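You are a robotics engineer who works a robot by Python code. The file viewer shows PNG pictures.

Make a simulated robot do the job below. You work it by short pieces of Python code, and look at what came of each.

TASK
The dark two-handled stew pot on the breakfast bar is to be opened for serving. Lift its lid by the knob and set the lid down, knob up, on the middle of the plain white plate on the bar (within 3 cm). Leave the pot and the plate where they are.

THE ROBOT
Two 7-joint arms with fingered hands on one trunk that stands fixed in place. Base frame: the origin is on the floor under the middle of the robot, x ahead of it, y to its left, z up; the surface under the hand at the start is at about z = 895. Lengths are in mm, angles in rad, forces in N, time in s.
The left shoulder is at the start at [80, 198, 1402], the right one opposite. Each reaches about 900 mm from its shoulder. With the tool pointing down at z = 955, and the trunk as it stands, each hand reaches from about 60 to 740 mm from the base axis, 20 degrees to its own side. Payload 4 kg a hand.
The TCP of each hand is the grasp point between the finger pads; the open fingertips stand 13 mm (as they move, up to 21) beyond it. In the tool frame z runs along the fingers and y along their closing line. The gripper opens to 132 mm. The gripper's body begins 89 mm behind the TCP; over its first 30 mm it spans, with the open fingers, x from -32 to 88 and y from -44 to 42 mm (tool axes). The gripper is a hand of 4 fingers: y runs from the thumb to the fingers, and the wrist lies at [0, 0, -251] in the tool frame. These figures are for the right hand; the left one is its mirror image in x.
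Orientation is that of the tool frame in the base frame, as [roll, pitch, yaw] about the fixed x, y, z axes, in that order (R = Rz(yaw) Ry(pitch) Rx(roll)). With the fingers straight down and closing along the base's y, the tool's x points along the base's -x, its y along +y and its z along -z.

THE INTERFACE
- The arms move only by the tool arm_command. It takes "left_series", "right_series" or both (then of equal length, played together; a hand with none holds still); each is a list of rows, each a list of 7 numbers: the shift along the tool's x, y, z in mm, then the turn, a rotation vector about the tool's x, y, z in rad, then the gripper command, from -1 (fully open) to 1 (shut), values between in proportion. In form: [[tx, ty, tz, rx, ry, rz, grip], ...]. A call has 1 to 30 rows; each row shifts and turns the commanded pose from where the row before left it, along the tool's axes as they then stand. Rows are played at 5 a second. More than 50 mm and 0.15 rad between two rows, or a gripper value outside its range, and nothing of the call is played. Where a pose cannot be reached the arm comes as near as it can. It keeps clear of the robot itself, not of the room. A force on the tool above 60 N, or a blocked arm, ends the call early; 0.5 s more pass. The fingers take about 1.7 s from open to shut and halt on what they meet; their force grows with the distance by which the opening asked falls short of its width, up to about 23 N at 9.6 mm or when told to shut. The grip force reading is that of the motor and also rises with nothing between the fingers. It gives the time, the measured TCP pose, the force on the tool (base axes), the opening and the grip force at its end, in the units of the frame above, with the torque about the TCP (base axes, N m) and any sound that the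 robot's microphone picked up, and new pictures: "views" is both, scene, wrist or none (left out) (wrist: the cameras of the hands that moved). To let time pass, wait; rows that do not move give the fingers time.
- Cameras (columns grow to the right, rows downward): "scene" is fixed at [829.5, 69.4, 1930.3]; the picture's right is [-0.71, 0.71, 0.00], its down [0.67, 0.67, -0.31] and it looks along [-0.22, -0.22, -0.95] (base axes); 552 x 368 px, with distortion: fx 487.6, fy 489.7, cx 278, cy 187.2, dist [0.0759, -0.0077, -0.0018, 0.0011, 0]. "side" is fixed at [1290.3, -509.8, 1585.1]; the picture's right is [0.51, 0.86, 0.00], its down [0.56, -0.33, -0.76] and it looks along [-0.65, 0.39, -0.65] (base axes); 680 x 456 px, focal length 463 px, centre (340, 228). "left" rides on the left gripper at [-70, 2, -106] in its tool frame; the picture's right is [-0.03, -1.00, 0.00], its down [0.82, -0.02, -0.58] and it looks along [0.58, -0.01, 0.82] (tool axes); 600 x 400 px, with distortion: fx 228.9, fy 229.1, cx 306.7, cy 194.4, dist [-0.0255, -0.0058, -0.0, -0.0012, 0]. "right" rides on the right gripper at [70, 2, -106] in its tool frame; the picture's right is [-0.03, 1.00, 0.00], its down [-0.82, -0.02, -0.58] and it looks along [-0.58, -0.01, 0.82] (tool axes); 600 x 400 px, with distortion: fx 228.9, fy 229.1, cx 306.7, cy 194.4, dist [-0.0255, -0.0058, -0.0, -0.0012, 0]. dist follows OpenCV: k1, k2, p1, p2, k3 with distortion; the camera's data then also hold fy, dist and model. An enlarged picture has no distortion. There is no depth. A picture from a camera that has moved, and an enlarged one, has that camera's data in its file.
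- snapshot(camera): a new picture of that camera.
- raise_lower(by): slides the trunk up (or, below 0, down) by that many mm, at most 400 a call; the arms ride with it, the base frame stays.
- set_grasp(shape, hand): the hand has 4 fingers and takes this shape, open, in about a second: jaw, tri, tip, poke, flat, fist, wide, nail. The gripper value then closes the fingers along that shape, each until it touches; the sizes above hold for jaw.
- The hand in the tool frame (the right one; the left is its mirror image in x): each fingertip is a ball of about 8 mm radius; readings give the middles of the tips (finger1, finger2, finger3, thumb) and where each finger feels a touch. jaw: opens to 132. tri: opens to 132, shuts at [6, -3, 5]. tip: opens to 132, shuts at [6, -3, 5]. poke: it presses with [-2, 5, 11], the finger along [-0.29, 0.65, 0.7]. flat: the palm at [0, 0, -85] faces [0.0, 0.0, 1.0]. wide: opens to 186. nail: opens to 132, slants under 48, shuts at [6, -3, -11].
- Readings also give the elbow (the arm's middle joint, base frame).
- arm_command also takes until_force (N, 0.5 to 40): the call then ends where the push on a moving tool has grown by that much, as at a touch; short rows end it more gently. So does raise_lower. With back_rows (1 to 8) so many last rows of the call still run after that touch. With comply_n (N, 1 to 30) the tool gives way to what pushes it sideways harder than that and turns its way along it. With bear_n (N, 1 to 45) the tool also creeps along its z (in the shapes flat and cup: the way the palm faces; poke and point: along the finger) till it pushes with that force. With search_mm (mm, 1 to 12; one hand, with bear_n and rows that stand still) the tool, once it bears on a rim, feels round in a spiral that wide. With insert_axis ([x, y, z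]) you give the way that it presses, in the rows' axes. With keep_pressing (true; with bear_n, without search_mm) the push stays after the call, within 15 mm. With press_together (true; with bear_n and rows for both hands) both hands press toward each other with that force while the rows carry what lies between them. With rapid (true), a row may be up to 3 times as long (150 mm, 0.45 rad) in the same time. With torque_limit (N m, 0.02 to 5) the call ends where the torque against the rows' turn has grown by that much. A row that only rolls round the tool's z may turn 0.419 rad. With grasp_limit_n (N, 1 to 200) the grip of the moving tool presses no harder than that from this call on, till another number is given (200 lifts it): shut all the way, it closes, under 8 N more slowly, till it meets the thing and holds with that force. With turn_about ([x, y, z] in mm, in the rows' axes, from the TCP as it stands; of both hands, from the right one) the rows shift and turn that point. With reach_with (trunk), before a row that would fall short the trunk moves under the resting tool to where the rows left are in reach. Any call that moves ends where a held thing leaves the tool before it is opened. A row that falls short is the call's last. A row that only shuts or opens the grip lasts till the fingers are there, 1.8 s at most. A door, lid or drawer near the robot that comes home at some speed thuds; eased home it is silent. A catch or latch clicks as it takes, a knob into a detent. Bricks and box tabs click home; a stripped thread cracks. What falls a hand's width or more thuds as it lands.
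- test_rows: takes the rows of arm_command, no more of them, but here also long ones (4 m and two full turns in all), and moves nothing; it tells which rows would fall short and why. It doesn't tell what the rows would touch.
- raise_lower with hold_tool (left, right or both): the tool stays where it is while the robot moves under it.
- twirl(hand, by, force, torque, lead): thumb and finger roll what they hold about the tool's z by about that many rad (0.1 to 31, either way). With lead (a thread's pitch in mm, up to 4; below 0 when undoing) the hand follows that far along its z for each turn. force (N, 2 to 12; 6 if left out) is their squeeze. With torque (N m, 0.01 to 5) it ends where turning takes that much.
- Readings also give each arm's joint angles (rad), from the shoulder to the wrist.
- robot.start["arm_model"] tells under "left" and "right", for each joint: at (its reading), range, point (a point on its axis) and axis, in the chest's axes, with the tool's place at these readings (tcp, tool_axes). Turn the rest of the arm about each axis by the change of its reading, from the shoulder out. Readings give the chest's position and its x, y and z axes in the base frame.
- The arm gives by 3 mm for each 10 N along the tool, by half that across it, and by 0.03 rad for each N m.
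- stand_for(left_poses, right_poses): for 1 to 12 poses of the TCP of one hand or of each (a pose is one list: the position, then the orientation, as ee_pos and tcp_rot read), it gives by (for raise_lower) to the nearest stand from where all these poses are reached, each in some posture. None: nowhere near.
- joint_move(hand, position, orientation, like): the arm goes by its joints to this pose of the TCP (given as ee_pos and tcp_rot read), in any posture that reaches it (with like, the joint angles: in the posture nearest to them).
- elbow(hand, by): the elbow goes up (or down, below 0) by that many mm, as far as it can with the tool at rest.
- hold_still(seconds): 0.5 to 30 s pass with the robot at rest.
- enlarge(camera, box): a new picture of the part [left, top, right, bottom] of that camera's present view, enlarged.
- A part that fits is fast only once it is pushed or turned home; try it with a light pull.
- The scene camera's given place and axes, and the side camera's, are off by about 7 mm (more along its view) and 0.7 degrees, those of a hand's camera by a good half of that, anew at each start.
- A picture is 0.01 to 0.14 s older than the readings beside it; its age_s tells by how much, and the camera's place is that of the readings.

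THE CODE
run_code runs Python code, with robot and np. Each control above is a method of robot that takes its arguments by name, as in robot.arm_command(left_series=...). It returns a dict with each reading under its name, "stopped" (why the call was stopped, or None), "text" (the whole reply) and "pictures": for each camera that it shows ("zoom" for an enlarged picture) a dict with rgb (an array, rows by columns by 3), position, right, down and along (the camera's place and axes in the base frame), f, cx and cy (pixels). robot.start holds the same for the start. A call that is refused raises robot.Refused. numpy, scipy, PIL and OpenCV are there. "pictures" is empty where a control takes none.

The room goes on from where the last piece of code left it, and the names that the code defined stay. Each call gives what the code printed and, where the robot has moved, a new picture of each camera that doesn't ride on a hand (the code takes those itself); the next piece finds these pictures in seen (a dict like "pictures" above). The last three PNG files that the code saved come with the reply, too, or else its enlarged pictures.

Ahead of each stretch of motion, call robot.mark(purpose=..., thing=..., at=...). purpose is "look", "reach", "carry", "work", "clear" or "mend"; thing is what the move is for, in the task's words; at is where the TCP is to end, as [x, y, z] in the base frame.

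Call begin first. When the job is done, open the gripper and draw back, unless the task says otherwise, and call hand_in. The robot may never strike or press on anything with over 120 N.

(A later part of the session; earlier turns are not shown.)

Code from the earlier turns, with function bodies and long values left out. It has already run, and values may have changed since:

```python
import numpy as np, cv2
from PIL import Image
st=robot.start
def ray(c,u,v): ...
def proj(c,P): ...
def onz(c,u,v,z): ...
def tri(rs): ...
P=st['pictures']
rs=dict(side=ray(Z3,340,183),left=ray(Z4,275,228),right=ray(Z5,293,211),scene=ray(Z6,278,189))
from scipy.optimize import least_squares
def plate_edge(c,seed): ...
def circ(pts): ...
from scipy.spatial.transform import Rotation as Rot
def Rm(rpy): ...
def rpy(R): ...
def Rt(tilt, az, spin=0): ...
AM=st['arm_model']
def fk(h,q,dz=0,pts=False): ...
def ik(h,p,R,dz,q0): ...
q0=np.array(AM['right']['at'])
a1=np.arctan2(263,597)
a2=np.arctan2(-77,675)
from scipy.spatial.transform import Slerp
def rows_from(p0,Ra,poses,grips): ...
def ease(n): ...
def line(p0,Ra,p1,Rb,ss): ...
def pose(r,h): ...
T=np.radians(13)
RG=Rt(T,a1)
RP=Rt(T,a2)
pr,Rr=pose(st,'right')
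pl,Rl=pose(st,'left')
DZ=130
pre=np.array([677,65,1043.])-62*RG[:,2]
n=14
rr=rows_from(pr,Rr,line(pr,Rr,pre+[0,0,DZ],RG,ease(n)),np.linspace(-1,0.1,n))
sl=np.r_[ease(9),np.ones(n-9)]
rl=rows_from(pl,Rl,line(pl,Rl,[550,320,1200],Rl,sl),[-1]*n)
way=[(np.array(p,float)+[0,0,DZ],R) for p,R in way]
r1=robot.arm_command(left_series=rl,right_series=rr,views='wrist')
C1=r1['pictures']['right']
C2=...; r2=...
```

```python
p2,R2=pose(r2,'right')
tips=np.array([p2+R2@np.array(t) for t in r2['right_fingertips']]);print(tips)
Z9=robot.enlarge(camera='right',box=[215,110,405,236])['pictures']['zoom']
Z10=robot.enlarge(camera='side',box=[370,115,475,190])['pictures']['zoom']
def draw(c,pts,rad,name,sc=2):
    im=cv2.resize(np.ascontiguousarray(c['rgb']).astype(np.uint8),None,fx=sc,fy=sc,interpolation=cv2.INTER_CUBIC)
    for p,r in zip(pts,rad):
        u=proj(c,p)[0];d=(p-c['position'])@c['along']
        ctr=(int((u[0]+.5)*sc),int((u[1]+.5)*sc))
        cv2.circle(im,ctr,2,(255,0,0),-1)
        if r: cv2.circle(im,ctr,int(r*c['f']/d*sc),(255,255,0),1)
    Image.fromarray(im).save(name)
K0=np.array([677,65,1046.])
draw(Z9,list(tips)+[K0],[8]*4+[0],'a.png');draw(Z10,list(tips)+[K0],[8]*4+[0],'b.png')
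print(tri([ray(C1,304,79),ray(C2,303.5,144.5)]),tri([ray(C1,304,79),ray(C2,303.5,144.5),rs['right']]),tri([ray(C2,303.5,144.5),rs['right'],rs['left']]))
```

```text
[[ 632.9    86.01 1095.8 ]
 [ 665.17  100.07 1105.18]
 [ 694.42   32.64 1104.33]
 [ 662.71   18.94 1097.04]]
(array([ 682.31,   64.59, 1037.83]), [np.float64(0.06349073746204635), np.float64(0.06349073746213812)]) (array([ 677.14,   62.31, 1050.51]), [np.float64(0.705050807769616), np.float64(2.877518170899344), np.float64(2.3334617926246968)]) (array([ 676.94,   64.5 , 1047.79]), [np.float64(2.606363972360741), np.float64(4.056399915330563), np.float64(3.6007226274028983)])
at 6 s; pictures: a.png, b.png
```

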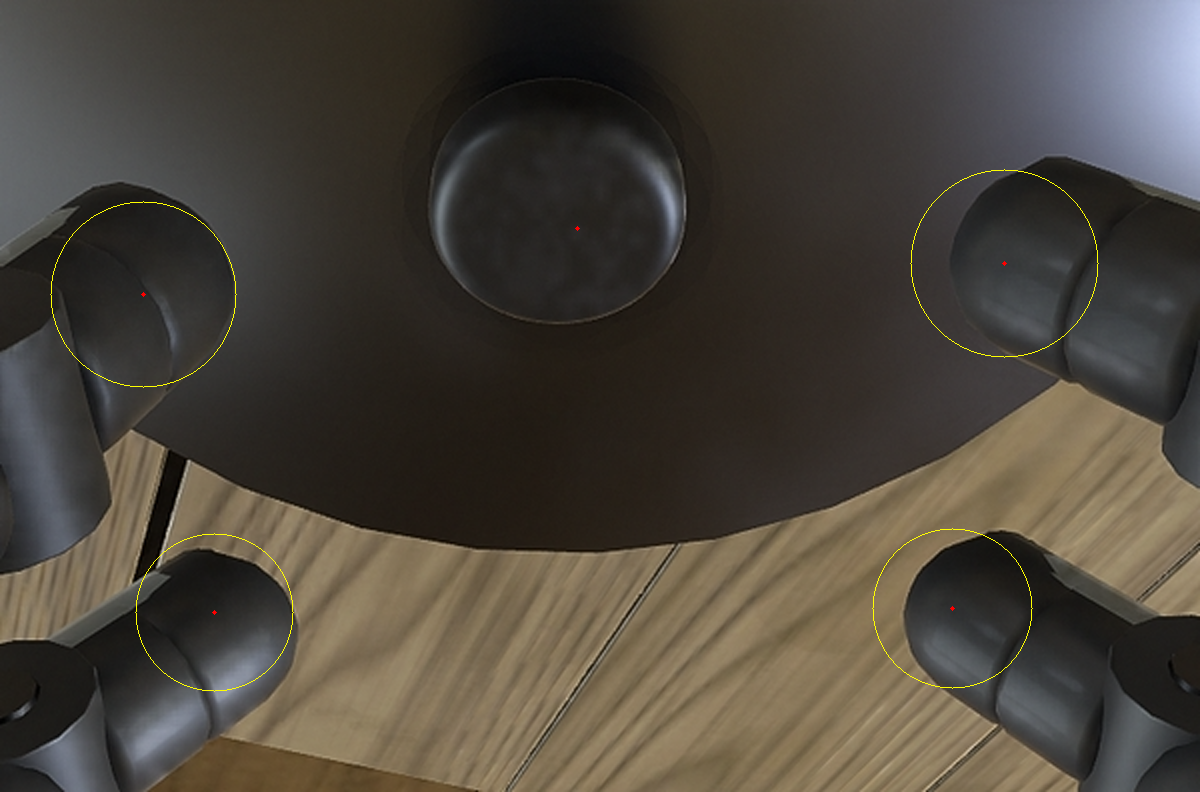

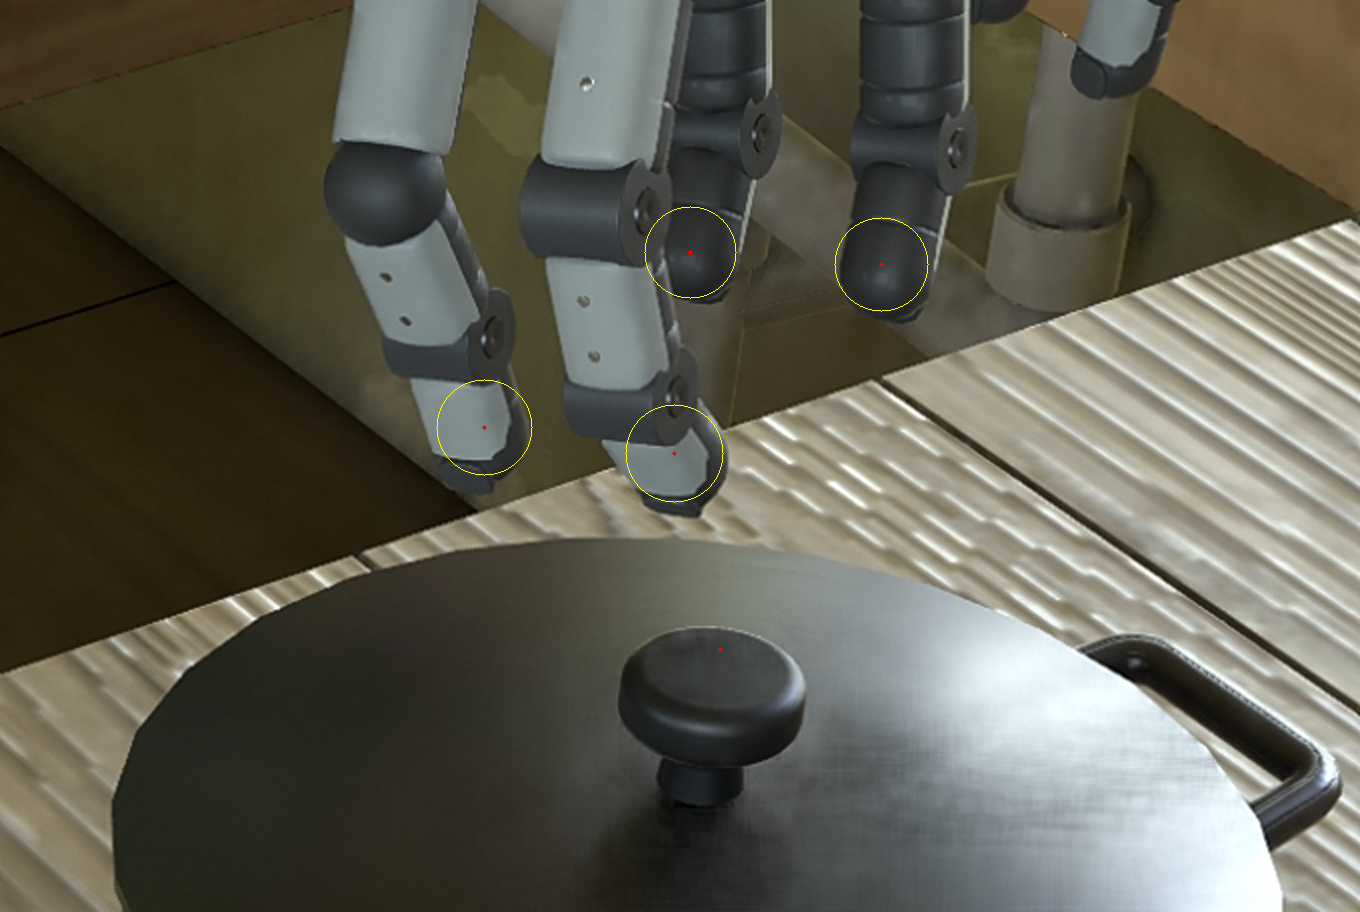

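```python
ra=ray(Z9,(557-15)/2-.5,219/2-.5);rb=ray(Z10,716/2-.5,669/2-.5)
K,e=tri([ra,rb]);print(K,e)
for z in (1040,1043,1046,1049): print(z,ra[0]+ra[1]*(z-ra[0][2])/ra[1][2],rb[0]+rb[1]*(z-rb[0][2])/rb[1][2])
# knob diameter from side camera -> range from the hand camera
dS=(K-Z10['position'])@Z10['along'];D=(806-618)/2/Z10['f']*dS*np.cos(np.arctan((356-Z10['cx'])/Z10['f']))
dH=D*Z9['f']/((686-429)/2);print('D',D,'depth from size',dH,'depth of K-5',(K-[0,0,5]-Z9['position'])@Z9['along'])
print('stem base',tri([ray(Z10,700/2-.5,784/2-.5),(K,np.array([0,0,-1.]))]))
```

```text
[ 679.25   61.56 1044.02] [np.float64(0.7800982693577052), np.float64(0.7800982693576595)]
1040 [ 681.46   61.84 1040.  ] [ 674.6    66.82 1040.  ]
1043 [ 679.42   61.09 1043.  ] [ 677.99   63.65 1043.  ]
1046 [ 677.38   60.35 1046.  ] [ 681.38   60.47 1046.  ]
1049 [ 675.34   59.61 1049.  ] [ 684.77   57.3  1049.  ]
D 31.927579399463387 depth from size 177.27881635421886 depth of K-5 184.1358517782129
stem base (array([ 679.5 ,   61.83, 1020.53]), [np.float64(0.36529588222607595), np.float64(0.3652958822260477)])
at 6 s; pictures: none, as the robot has not moved
```

```python
G=np.array([679,61.5,1036.3])-5*RG[:,2]
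robot.mark(purpose='reach',thing='knob of the pot lid',at=[float(v) for v in G])
n=6
r3=robot.arm_command(right_series=rows_from(p2,R2,line(p2,R2,G,R2,ease(n)),np.linspace(0.1,0.25,n)),views='wrist')
print(G);print(r3['text'])
p3,R3=pose(r3,'right')
tips=np.array([p3+R3@np.array(t) for t in r3['right_fingertips']]);print(tips,tips.mean(0))
Z9=robot.enlarge(camera='right',box=[215,110,405,236])['pictures']['zoom']
Z10=robot.enlarge(camera='side',box=[385,145,460,195])['pictures']['zoom']
draw(Z9,list(tips)+[K],[8]*4+[0],'a.png');draw(Z10,list(tips)+[K],[8]*4+[0],'b.png')
```

```text
[ 677.97   61.05 1041.17]
clock: 7.6
left_ee_pos: [552.1, 320.4, 1070.1]
left_tcp_rot: [3.14, 0.006, 3.141]
left_contact_force: [-0.7, 0.3, -0.1]
left_ft_torque: [-0.01, 0.0, 0.01]
left_finger_gap: 132.0
left_finger_force: 0.0
left_shape: jaw
left_fingertips: [[-17.7, 73.9, 4.6], [17.4, 73.8, 4.3], [18.6, -74.2, 5.3], [-18.2, -74.3, 5.0]]
left_joint angles: [0.255, 0.267, 1.62, 0.154, 1.941, 2.756, -3.026]
left_elbow: [266.0, 244.4, 1216.4]
right_ee_pos: [677.6, 62.4, 1039.6]
right_tcp_rot: [-3.137, 0.223, -2.728]
right_contact_force: [0.2, -0.6, -0.4]
right_ft_torque: [0.02, -0.01, 0.01]
right_finger_gap: 49.3
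right_finger_force: 0.1
right_shape: jaw
right_fingertips: [[18.3, 33.2, 5.7], [-17.8, 33.0, 6.0], [-17.6, -33.2, 5.9], [17.8, -32.1, 5.6]]
right_joint angles: [-0.412, 0.866, 0.539, 0.604, 2.344, 2.231, 0.771]
right_elbow: [355.8, -74.8, 1189.1]
right joints allow a turn about the tool's z of: [2.269, -3.84]
trunk travel left (down, up): [-698.0, 142.0]
chest position: [4.3, 1.0, 1291.6]
chest axes: [[1.0, 0.0, -0.0033], [0.0, 1.0, -0.0011], [0.0033, 0.0011, 1.0]]
[[ 649.11   86.12 1029.85]
 [ 681.49  100.12 1037.54]
 [ 707.83   39.38 1037.89]
 [ 675.72   26.49 1030.35]] [ 678.54   63.03 1033.9 ]
at 8 s; pictures: scene, side, a.png, b.png
```

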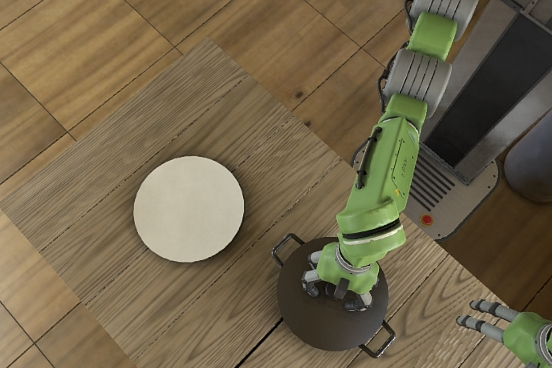

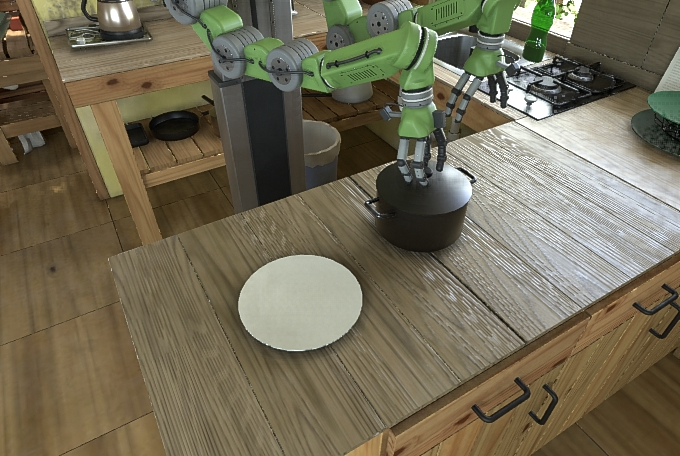

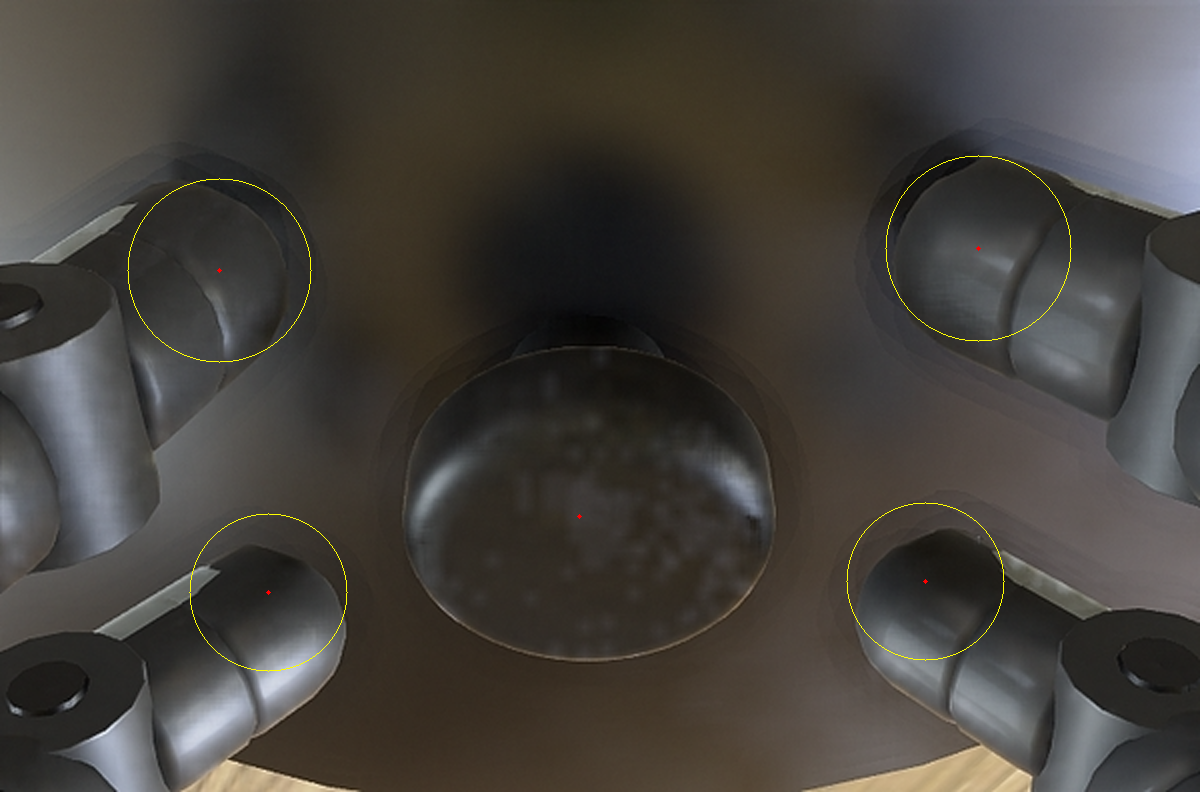

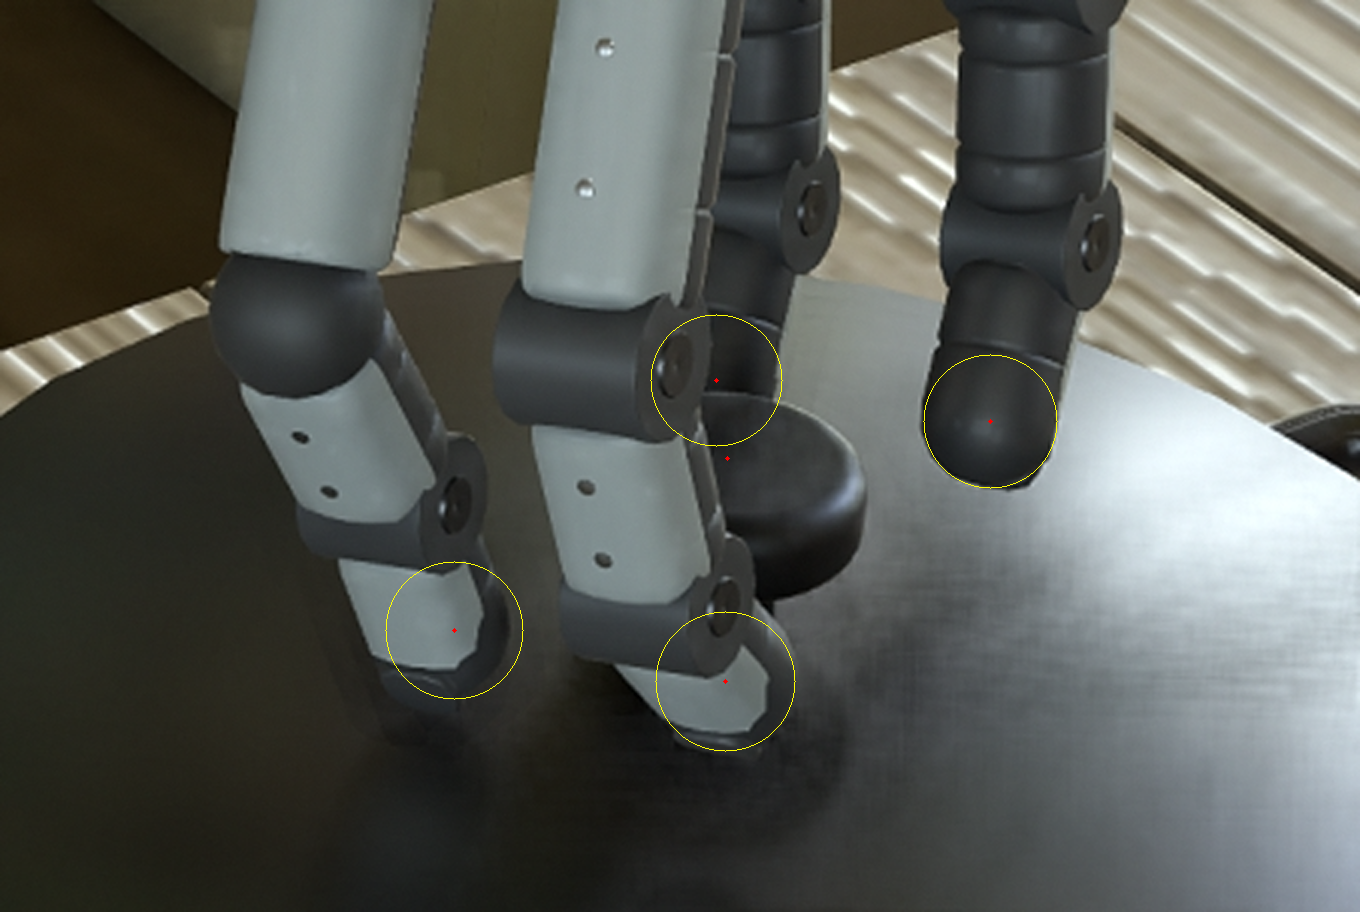

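```python
robot.mark(purpose='reach',thing='knob of the pot lid',at=[float(v) for v in G])
d=R3.T@np.array([0.3,-0.6,1.2])
r4=robot.arm_command(right_series=[[*map(float,d),0,0,0,0.5],[0,0,0,0,0,0,1]],views='wrist')
print(r4['text'])
p4,R4=pose(r4,'right')
tips=np.array([p4+R4@np.array(t) for t in r4['right_fingertips']]);print(tips,tips.mean(0))
Z9=robot.enlarge(camera='right',box=[215,110,405,236])['pictures']['zoom']
Z10=robot.enlarge(camera='side',box=[355,140,485,226])['pictures']['zoom']
draw(Z9,[K],[0],'a.png');draw(Z10,[K],[0],'b.png')
```

```text
clock: 9.7
left_ee_pos: [551.9, 321.7, 1068.3]
left_tcp_rot: [3.14, 0.006, 3.141]
left_contact_force: [0.1, 0.0, 0.1]
left_ft_torque: [0.01, -0.01, -0.02]
left_finger_gap: 132.0
left_finger_force: 0.0
left_shape: jaw
left_fingertips: [[-17.7, 73.9, 4.6], [17.4, 73.8, 4.3], [18.6, -74.2, 5.3], [-18.2, -74.3, 5.0]]
left_joint angles: [0.255, 0.267, 1.62, 0.154, 1.941, 2.756, -3.026]
left_elbow: [268.5, 247.1, 1213.4]
right_ee_pos: [678.5, 62.6, 1040.5]
right_tcp_rot: [-3.137, 0.225, -2.728]
right_contact_force: [0.3, 0.5, -0.1]
right_ft_torque: [-0.02, -0.07, 0.0]
right_finger_gap: 4.9
right_finger_force: 15.4
right_shape: jaw
right_fingertips: [[17.6, 4.6, 5.1], [-17.4, 9.1, 4.4], [-18.2, -12.8, 3.5], [19.6, -9.8, 5.4]]
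right_touch: [[15.5, 3.6, 0.1], [-12.9, 7.2, 3.6], [-12.7, -8.4, 4.0], [14.4, -7.4, 1.0]]
right_joint angles: [-0.41, 0.866, 0.541, 0.604, 2.342, 2.231, 0.77]
right_elbow: [356.7, -75.9, 1193.2]
right joints allow a turn about the tool's z of: [2.269, -3.84]
trunk travel left (down, up): [-698.0, 142.0]
chest position: [4.3, 1.1, 1291.6]
chest axes: [[1.0, 0.0, -0.0034], [0.0, 1.0, -0.0011], [0.0034, 0.0011, 1.0]]
[[ 662.     60.35 1031.58]
 [ 691.29   78.13 1040.05]
 [ 700.6    58.3  1041.21]
 [ 666.05   46.41 1030.91]] [ 679.98   60.8  1035.94]
at 10 s; pictures: scene, side, a.png, b.png
```

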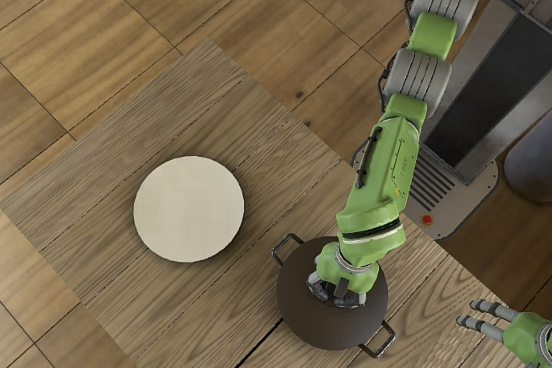

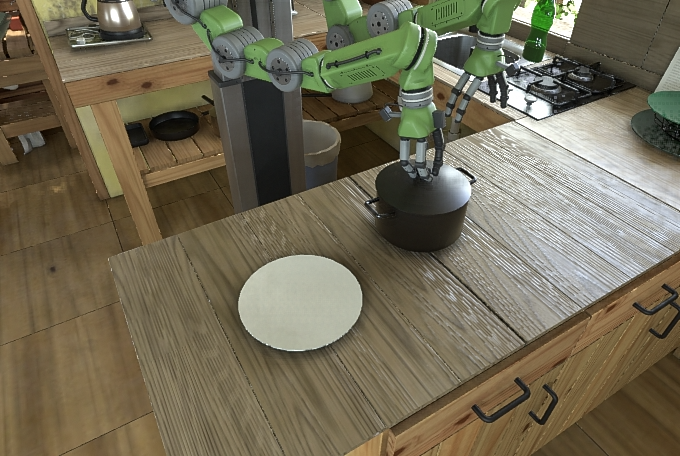

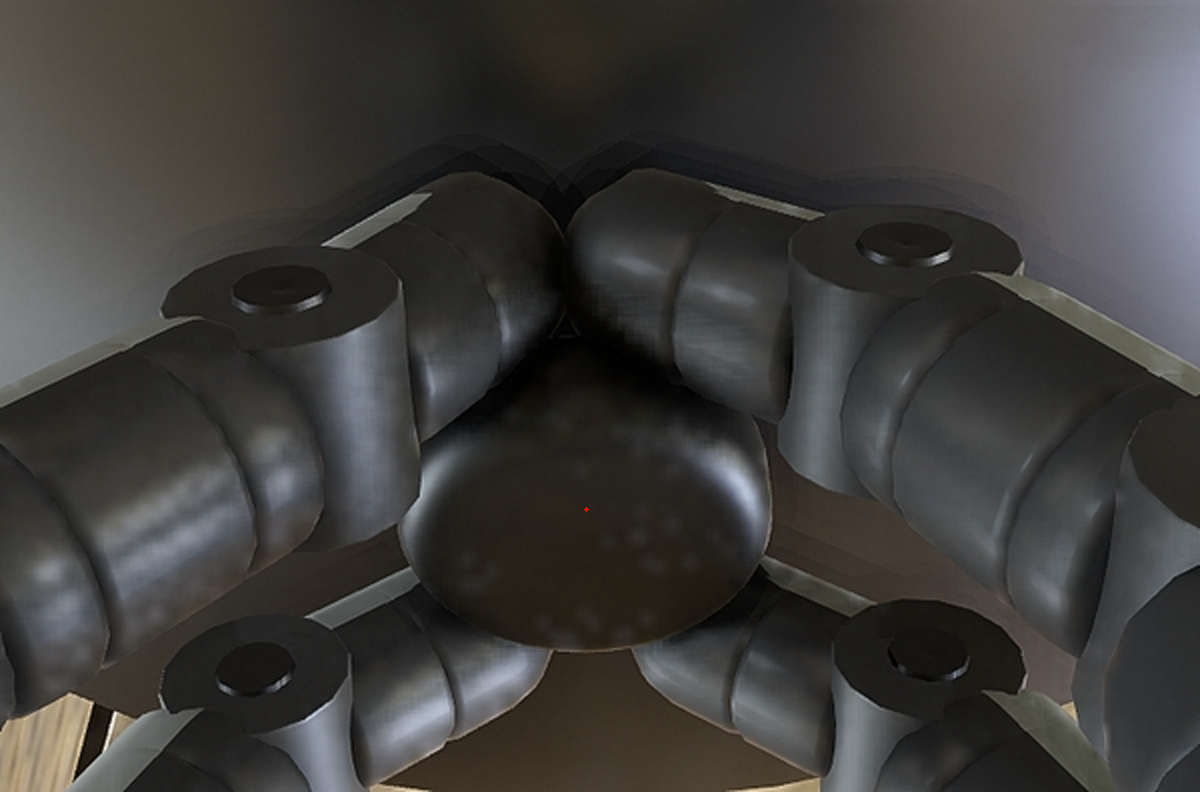

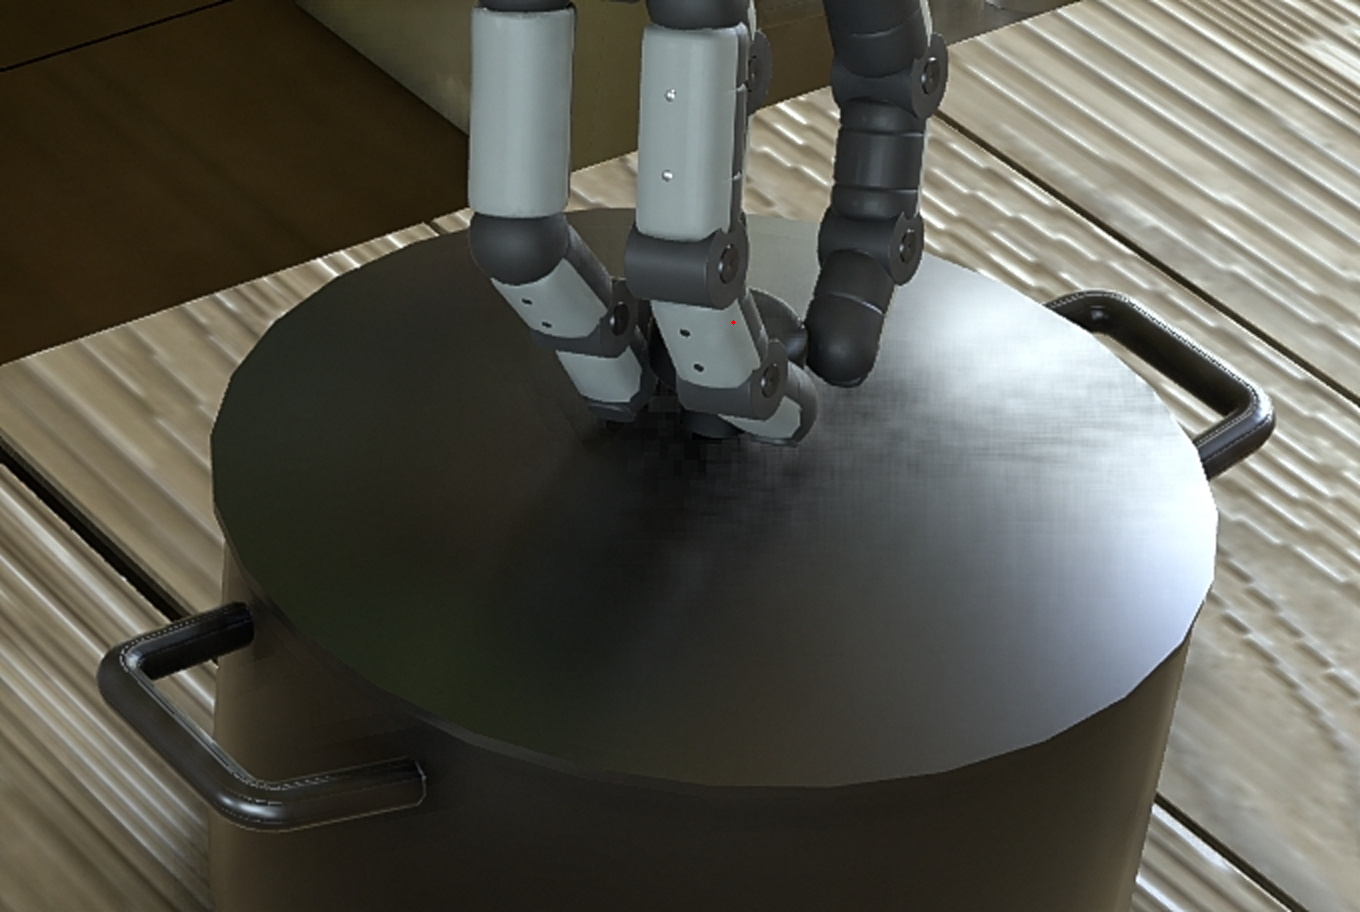

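```python
U=p4+[0,0,55]
robot.mark(purpose='carry',thing='pot lid',at=[float(v) for v in U])
ss=np.array([2,6,13,23,35,45,52,55])/55
r5=robot.arm_command(right_series=rows_from(p4,R4,line(p4,R4,U,R4,ss),[1]*len(ss)),views='wrist')
print(r5['text'])
p5,R5=pose(r5,'right')
Z10=robot.enlarge(camera='side',box=[345,115,505,255])['pictures']['zoom']
Z11=robot.enlarge(camera='scene',box=[260,220,410,368])['pictures']['zoom']
C5=r5['pictures']['right']
draw(C5,[p5],[0],'a.png');draw(Z10,[p5],[0],'b.png');draw(Z11,[p5],[0],'c.png')
```

```text
clock: 11.8
left_ee_pos: [552.0, 321.6, 1068.3]
left_tcp_rot: [3.14, 0.006, 3.141]
left_contact_force: [-0.4, -0.1, -0.5]
left_ft_torque: [0.02, 0.03, -0.02]
left_finger_gap: 132.0
left_finger_force: 0.0
left_shape: jaw
left_fingertips: [[-17.7, 73.9, 4.6], [17.4, 73.8, 4.3], [18.6, -74.2, 5.3], [-18.2, -74.3, 5.0]]
left_joint angles: [0.255, 0.267, 1.621, 0.154, 1.941, 2.756, -3.026]
left_elbow: [266.3, 247.3, 1215.5]
right_ee_pos: [678.7, 61.4, 1097.1]
right_tcp_rot: [-3.139, 0.226, -2.728]
right_contact_force: [0.1, 0.3, -1.0]
right_ft_torque: [-0.03, 0.03, -0.03]
right_finger_gap: 0.0
right_finger_force: 22.9
right_shape: jaw
right_fingertips: [[17.4, 3.7, 5.3], [-18.2, 6.1, 4.4], [-17.7, -4.7, 3.8], [18.7, -7.4, 3.8]]
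right_joint angles: [-0.41, 0.963, 0.585, 0.527, 2.271, 2.34, 0.698]
right_elbow: [359.0, -73.0, 1229.0]
right joints allow a turn about the tool's z of: [2.443, -3.84]
trunk travel left (down, up): [-698.0, 142.0]
chest position: [4.5, 1.0, 1291.6]
chest axes: [[1.0, 0.0, -0.0035], [0.0, 1.0, -0.0011], [0.0035, 0.0011, 1.0]]
at 12 s; pictures: scene, side, a.png, b.png, c.png
```

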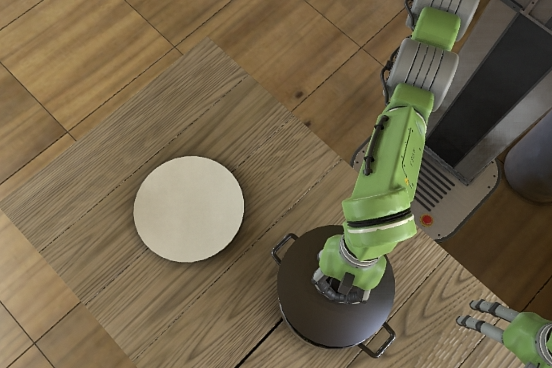

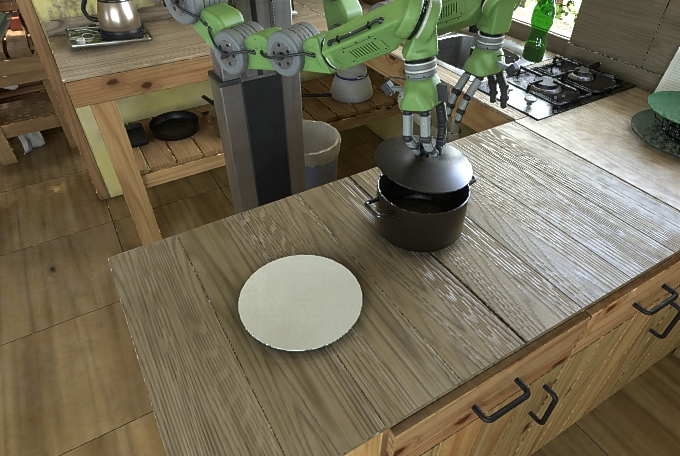

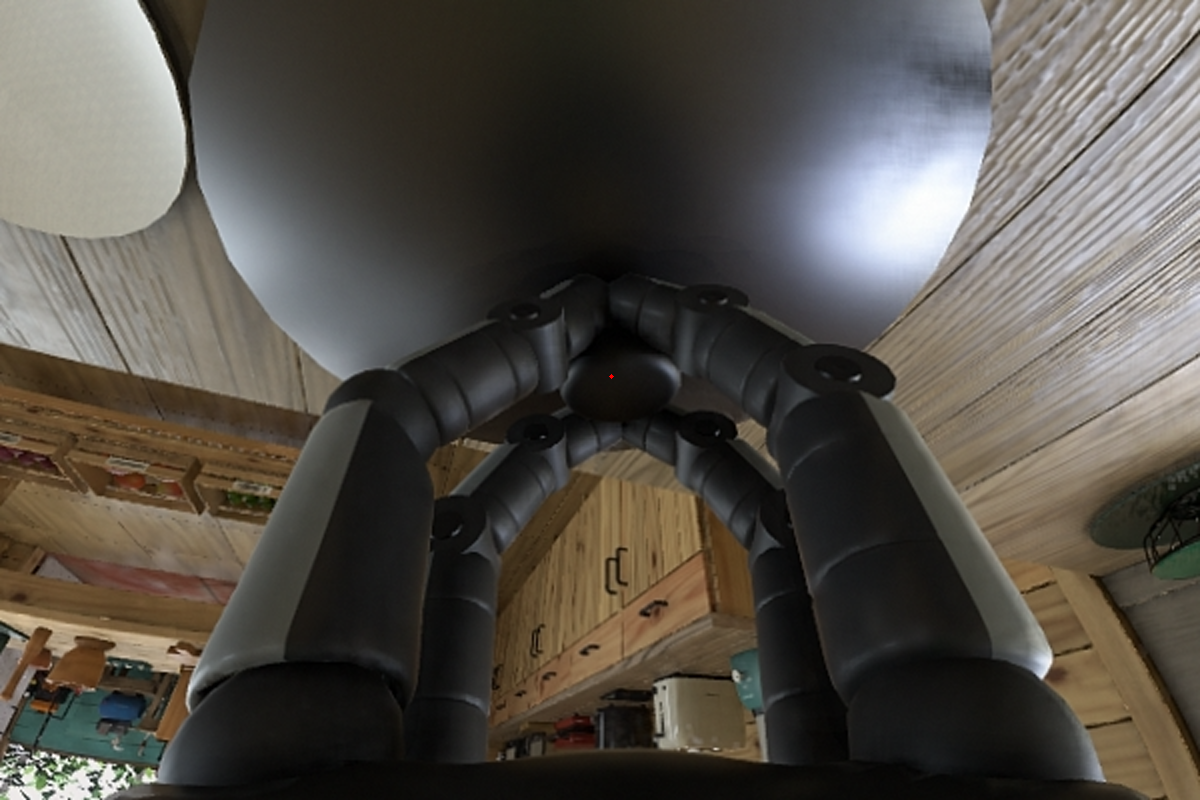

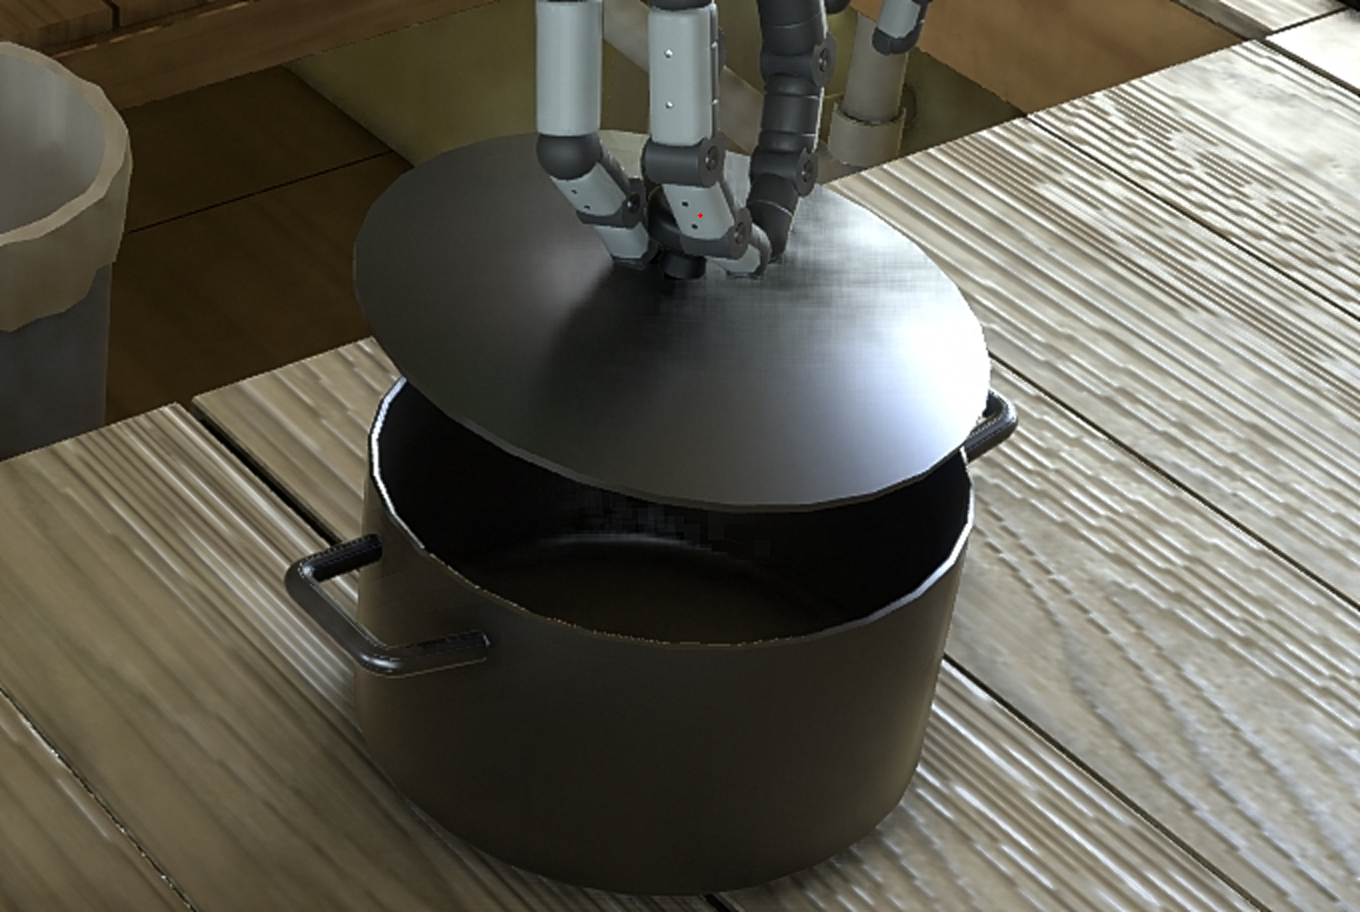

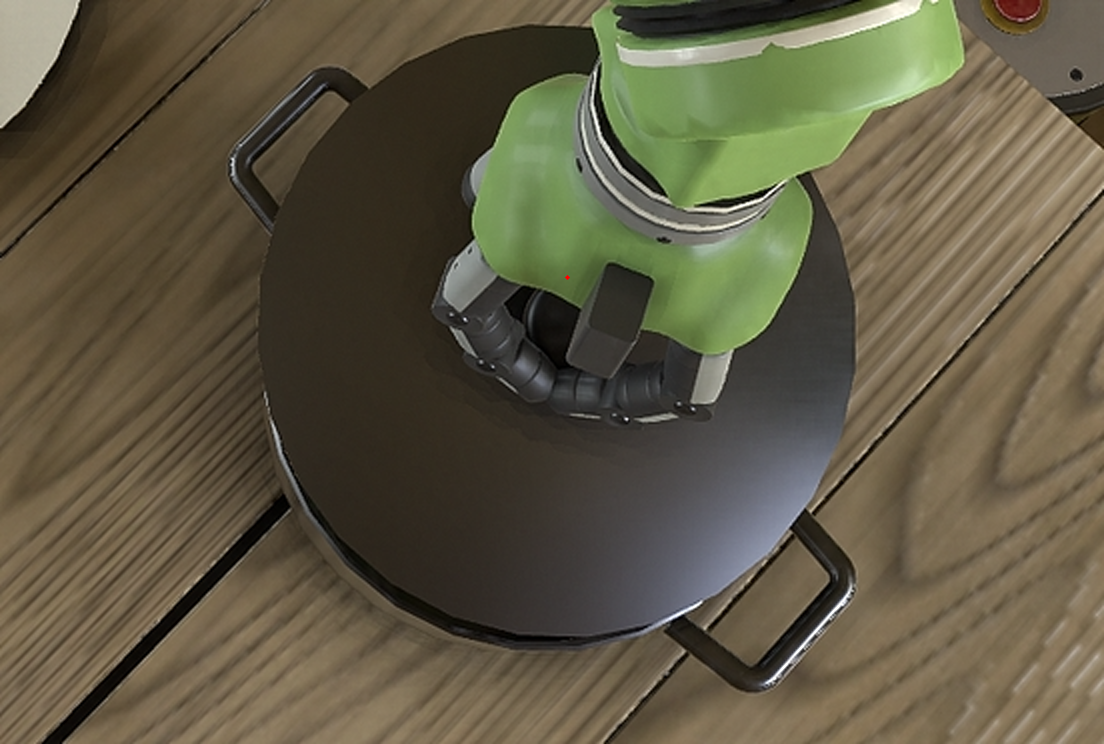

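```python
def pts2(l): return [(u/2-.5,v/2-.5) for u,v in l]
side_pts=pts2([(355,262),(366,212),(400,176),(455,146),(520,133),(625,130),(835,190),(900,232),(955,287),(985,340),(988,392),(968,438),(920,472),(850,497),(760,505),(660,496),(560,468),(470,424),(400,365),(368,318)])
scene_pts=pts2([(259,315),(268,235),(305,158),(365,90),(440,45),(520,26),(585,27),(820,195),(852,280),(856,360),(838,450),(800,520),(745,575),(680,615),(600,636),(510,632),(420,600),(345,540),(292,465),(266,390)])
hand_pts=pts2([(205,5),(190,90),(197,180),(228,258),(275,322),(335,376),(470,438),(620,450),(880,335),(940,262),(975,195),(991,110),(988,20)])
def fit_lid(obs,x0,rad=None):
    def f(x):
        c=x[:3];nrm=np.array([x[3],x[4],1.]);nrm/=np.linalg.norm(nrm);r=rad or x[5];out=[]
        for cam,pts,w,off in obs:
            for u,v in pts:
                o,d=ray(cam,u,v);o=o+off
                q=o+d*((c-o)@nrm)/(d@nrm)
                out.append(w*(np.linalg.norm(q-c)-r))
        return np.array(out)
    s=least_squares(f,x0,loss='soft_l1')
    nrm=np.array([s.x[3],s.x[4],1.]);nrm/=np.linalg.norm(nrm)
    return s.x[:3],nrm,s.x[5],np.std(s.fun)
z0=np.zeros(3)
offS=np.array([679-691.8,61.5-74.5,0])   # scene camera's bias, from the lid on the pot
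for obs in ([(Z10,side_pts,1,z0),(Z11,scene_pts,1,offS),(C5,hand_pts,1,z0)],[(Z10,side_pts,1,z0),(C5,hand_pts,1,z0)],[(Z10,side_pts,1,z0),(Z11,scene_pts,1,offS)]):
    c,nrm,r,e=fit_lid(obs,[675,60,1058,0.1,0.05,102.5])
    print(c,nrm,r,e,'tilt',np.degrees(np.arccos(nrm[2])),'az',np.degrees(np.arctan2(nrm[1],nrm[0])),'in tool',R5.T@(c-p5),R5.T@nrm)
```

```text
[ 675.4    56.05 1066.28] [0.08 0.09 0.99] 103.65775079647184 1.760505972547944 tilt 6.824337102164056 az 46.84354808232727 in tool [11.95 -3.49 28.88] [-0.33  0.04 -0.94]
[ 677.1    55.15 1066.96] [0.09 0.09 0.99] 103.23704272021735 2.1442661034027264 tilt 6.99533959165973 az 44.49361123377321 in tool [10.63 -5.   28.49] [-0.33  0.04 -0.94]
[ 674.73   56.86 1064.85] [0.09 0.08 0.99] 102.828756746685 0.8087310812071575 tilt 6.8831217868092 az 41.856567526745025 in tool [12.55 -2.49 30.21] [-0.33  0.03 -0.94]
at 12 s; pictures: none, as the robot has not moved
```

```python
cT=np.array([12.2,-2.9,29.8]);nT=np.array([-0.33,0.033,-0.943]);nT/=np.linalg.norm(nT)
def level(R,nT):
    n=R@nT;ax=np.cross(n,[0,0,1.]);return Rot.from_rotvec(ax/np.linalg.norm(ax)*np.arccos(n[2])).as_matrix()@R
RL=level(RP,nT);print(RL[:,2],RL@nT)
PL=np.array([754,-278.])
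A=np.r_[PL,950]-RL@cT;print('above',A)
B=[p5,np.array([715,-110,1103.]),np.array([A[0],A[1],1112.]),A]
tt=np.linspace(0,1,400)[:,None]
cur=(1-tt)**3*B[0]+3*(1-tt)**2*tt*B[1]+3*(1-tt)*tt**2*B[2]+tt**3*B[3]
L=np.r_[0,np.cumsum(np.linalg.norm(np.diff(cur,axis=0),axis=1))]
n=17;ss=ease(n)
slp=Slerp([0,1],Rot.from_matrix([R5,RL]))
poses=[(np.array([np.interp(s*L[-1],L,cur[:,i]) for i in range(3)]),slp(min(1,s*1.1)).as_matrix()) for s in ss]
for p,R in poses: print(p,(p+R@cT).round(0))
rows=rows_from(p5,R5,poses,[1]*n)
t=robot.test_rows(right_series=rows+[[*map(float,RL.T@np.array([0,0,-50.])),0,0,0,1]]);print(t['text'])
if 'every row is in reach' in t['text']:
    robot.mark(purpose='carry',thing='pot lid',at=[float(v) for v in A])
    r6=robot.arm_command(right_series=rows,views='wrist');print(r6['text'])
    p6,R6=pose(r6,'right')
    Z10=robot.enlarge(camera='side',box=[215,225,395,360])['pictures']['zoom']
    Z11=robot.enlarge(camera='scene',box=[105,135,265,280])['pictures']['zoom']
    C6=r6['pictures']['right']
    draw(C6,[p6],[0],'a.png');draw(Z10,[p6],[0],'b.png');draw(Z11,[p6],[0],'c.png')
```

```text
[ 0.33 -0.01 -0.94] [-0. -0.  1.]
above [ 755.87 -276.36  982.24]
[ 679.42   58.01 1097.22] [ 676.   53. 1065.]
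[ 681.56   47.94 1097.57] [ 678.   43. 1066.]
[ 685.08   31.56 1098.13] [ 682.   27. 1066.]
[ 689.87    9.41 1098.85] [ 686.    5. 1067.]
[ 695.83  -17.73 1099.55] [ 692.  -22. 1068.]
[ 702.76  -48.95 1099.93] [ 700.  -53. 1068.]
[ 710.47  -83.17 1099.54] [ 707.  -87. 1068.]
[ 718.69 -119.17 1097.69] [ 716. -122. 1066.]
[ 727.12 -155.58 1093.5 ] [ 724. -158. 1061.]
[ 735.36 -190.77 1085.82] [ 733. -193. 1054.]
[ 742.91 -222.61 1073.33] [ 741. -225. 1041.]
[ 749.03 -248.17 1055.29] [ 747. -250. 1023.]
[ 753.04 -264.76 1033.5 ] [ 751. -267. 1001.]
[ 755.   -272.84 1012.47] [ 753. -274.  980.]
[ 755.7  -275.7   995.98] [ 754. -277.  964.]
[ 755.86 -276.32  985.71] [ 754. -278.  953.]
[ 755.87 -276.36  982.24] [ 754. -278.  950.]
every row is in reach
right fingertips at the last pose, as now bent (base frame): [[741.0, -270.0, 921.0], [775.0, -272.0, 934.0], [774.0, -283.0, 934.0], [739.0, -281.0, 922.0]]
clock: 15.7
left_ee_pos: [551.3, 320.6, 1068.6]
left_tcp_rot: [3.139, 0.006, 3.141]
left_contact_force: [-1.1, 0.4, -1.0]
left_ft_torque: [-0.01, 0.05, 0.03]
left_finger_gap: 132.0
left_finger_force: 0.1
left_shape: jaw
left_fingertips: [[-17.7, 73.9, 4.6], [17.4, 73.8, 4.3], [18.6, -74.2, 5.3], [-18.2, -74.3, 5.0]]
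left_joint angles: [0.257, 0.26, 1.618, 0.162, 1.944, 2.752, -3.023]
left_elbow: [266.3, 247.3, 1215.5]
right_ee_pos: [756.0, -278.2, 981.4]
right_tcp_rot: [3.112, 0.338, 3.024]
right_contact_force: [0.6, 0.2, -1.8]
right_ft_torque: [-0.01, -0.01, 0.02]
right_finger_gap: 0.0
right_finger_force: 22.8
right_shape: jaw
right_fingertips: [[17.9, 2.9, 4.3], [-17.9, 4.2, 4.1], [-17.7, -4.7, 3.8], [19.5, -6.2, 4.0]]
right_joint angles: [0.131, 0.831, 0.367, 0.716, 2.56, 1.911, 0.942]
right_elbow: [368.6, -236.1, 1153.9]
right joints allow a turn about the tool's z of: [2.094, -4.014]
trunk travel left (down, up): [-698.0, 142.0]
chest position: [3.8, -0.2, 1293.2]
chest axes: [[1.0, 0.0, -0.0037], [0.0, 1.0, 0.0], [0.0037, 0.0, 1.0]]
at 16 s; pictures: scene, side, a.png, b.png, c.png
```

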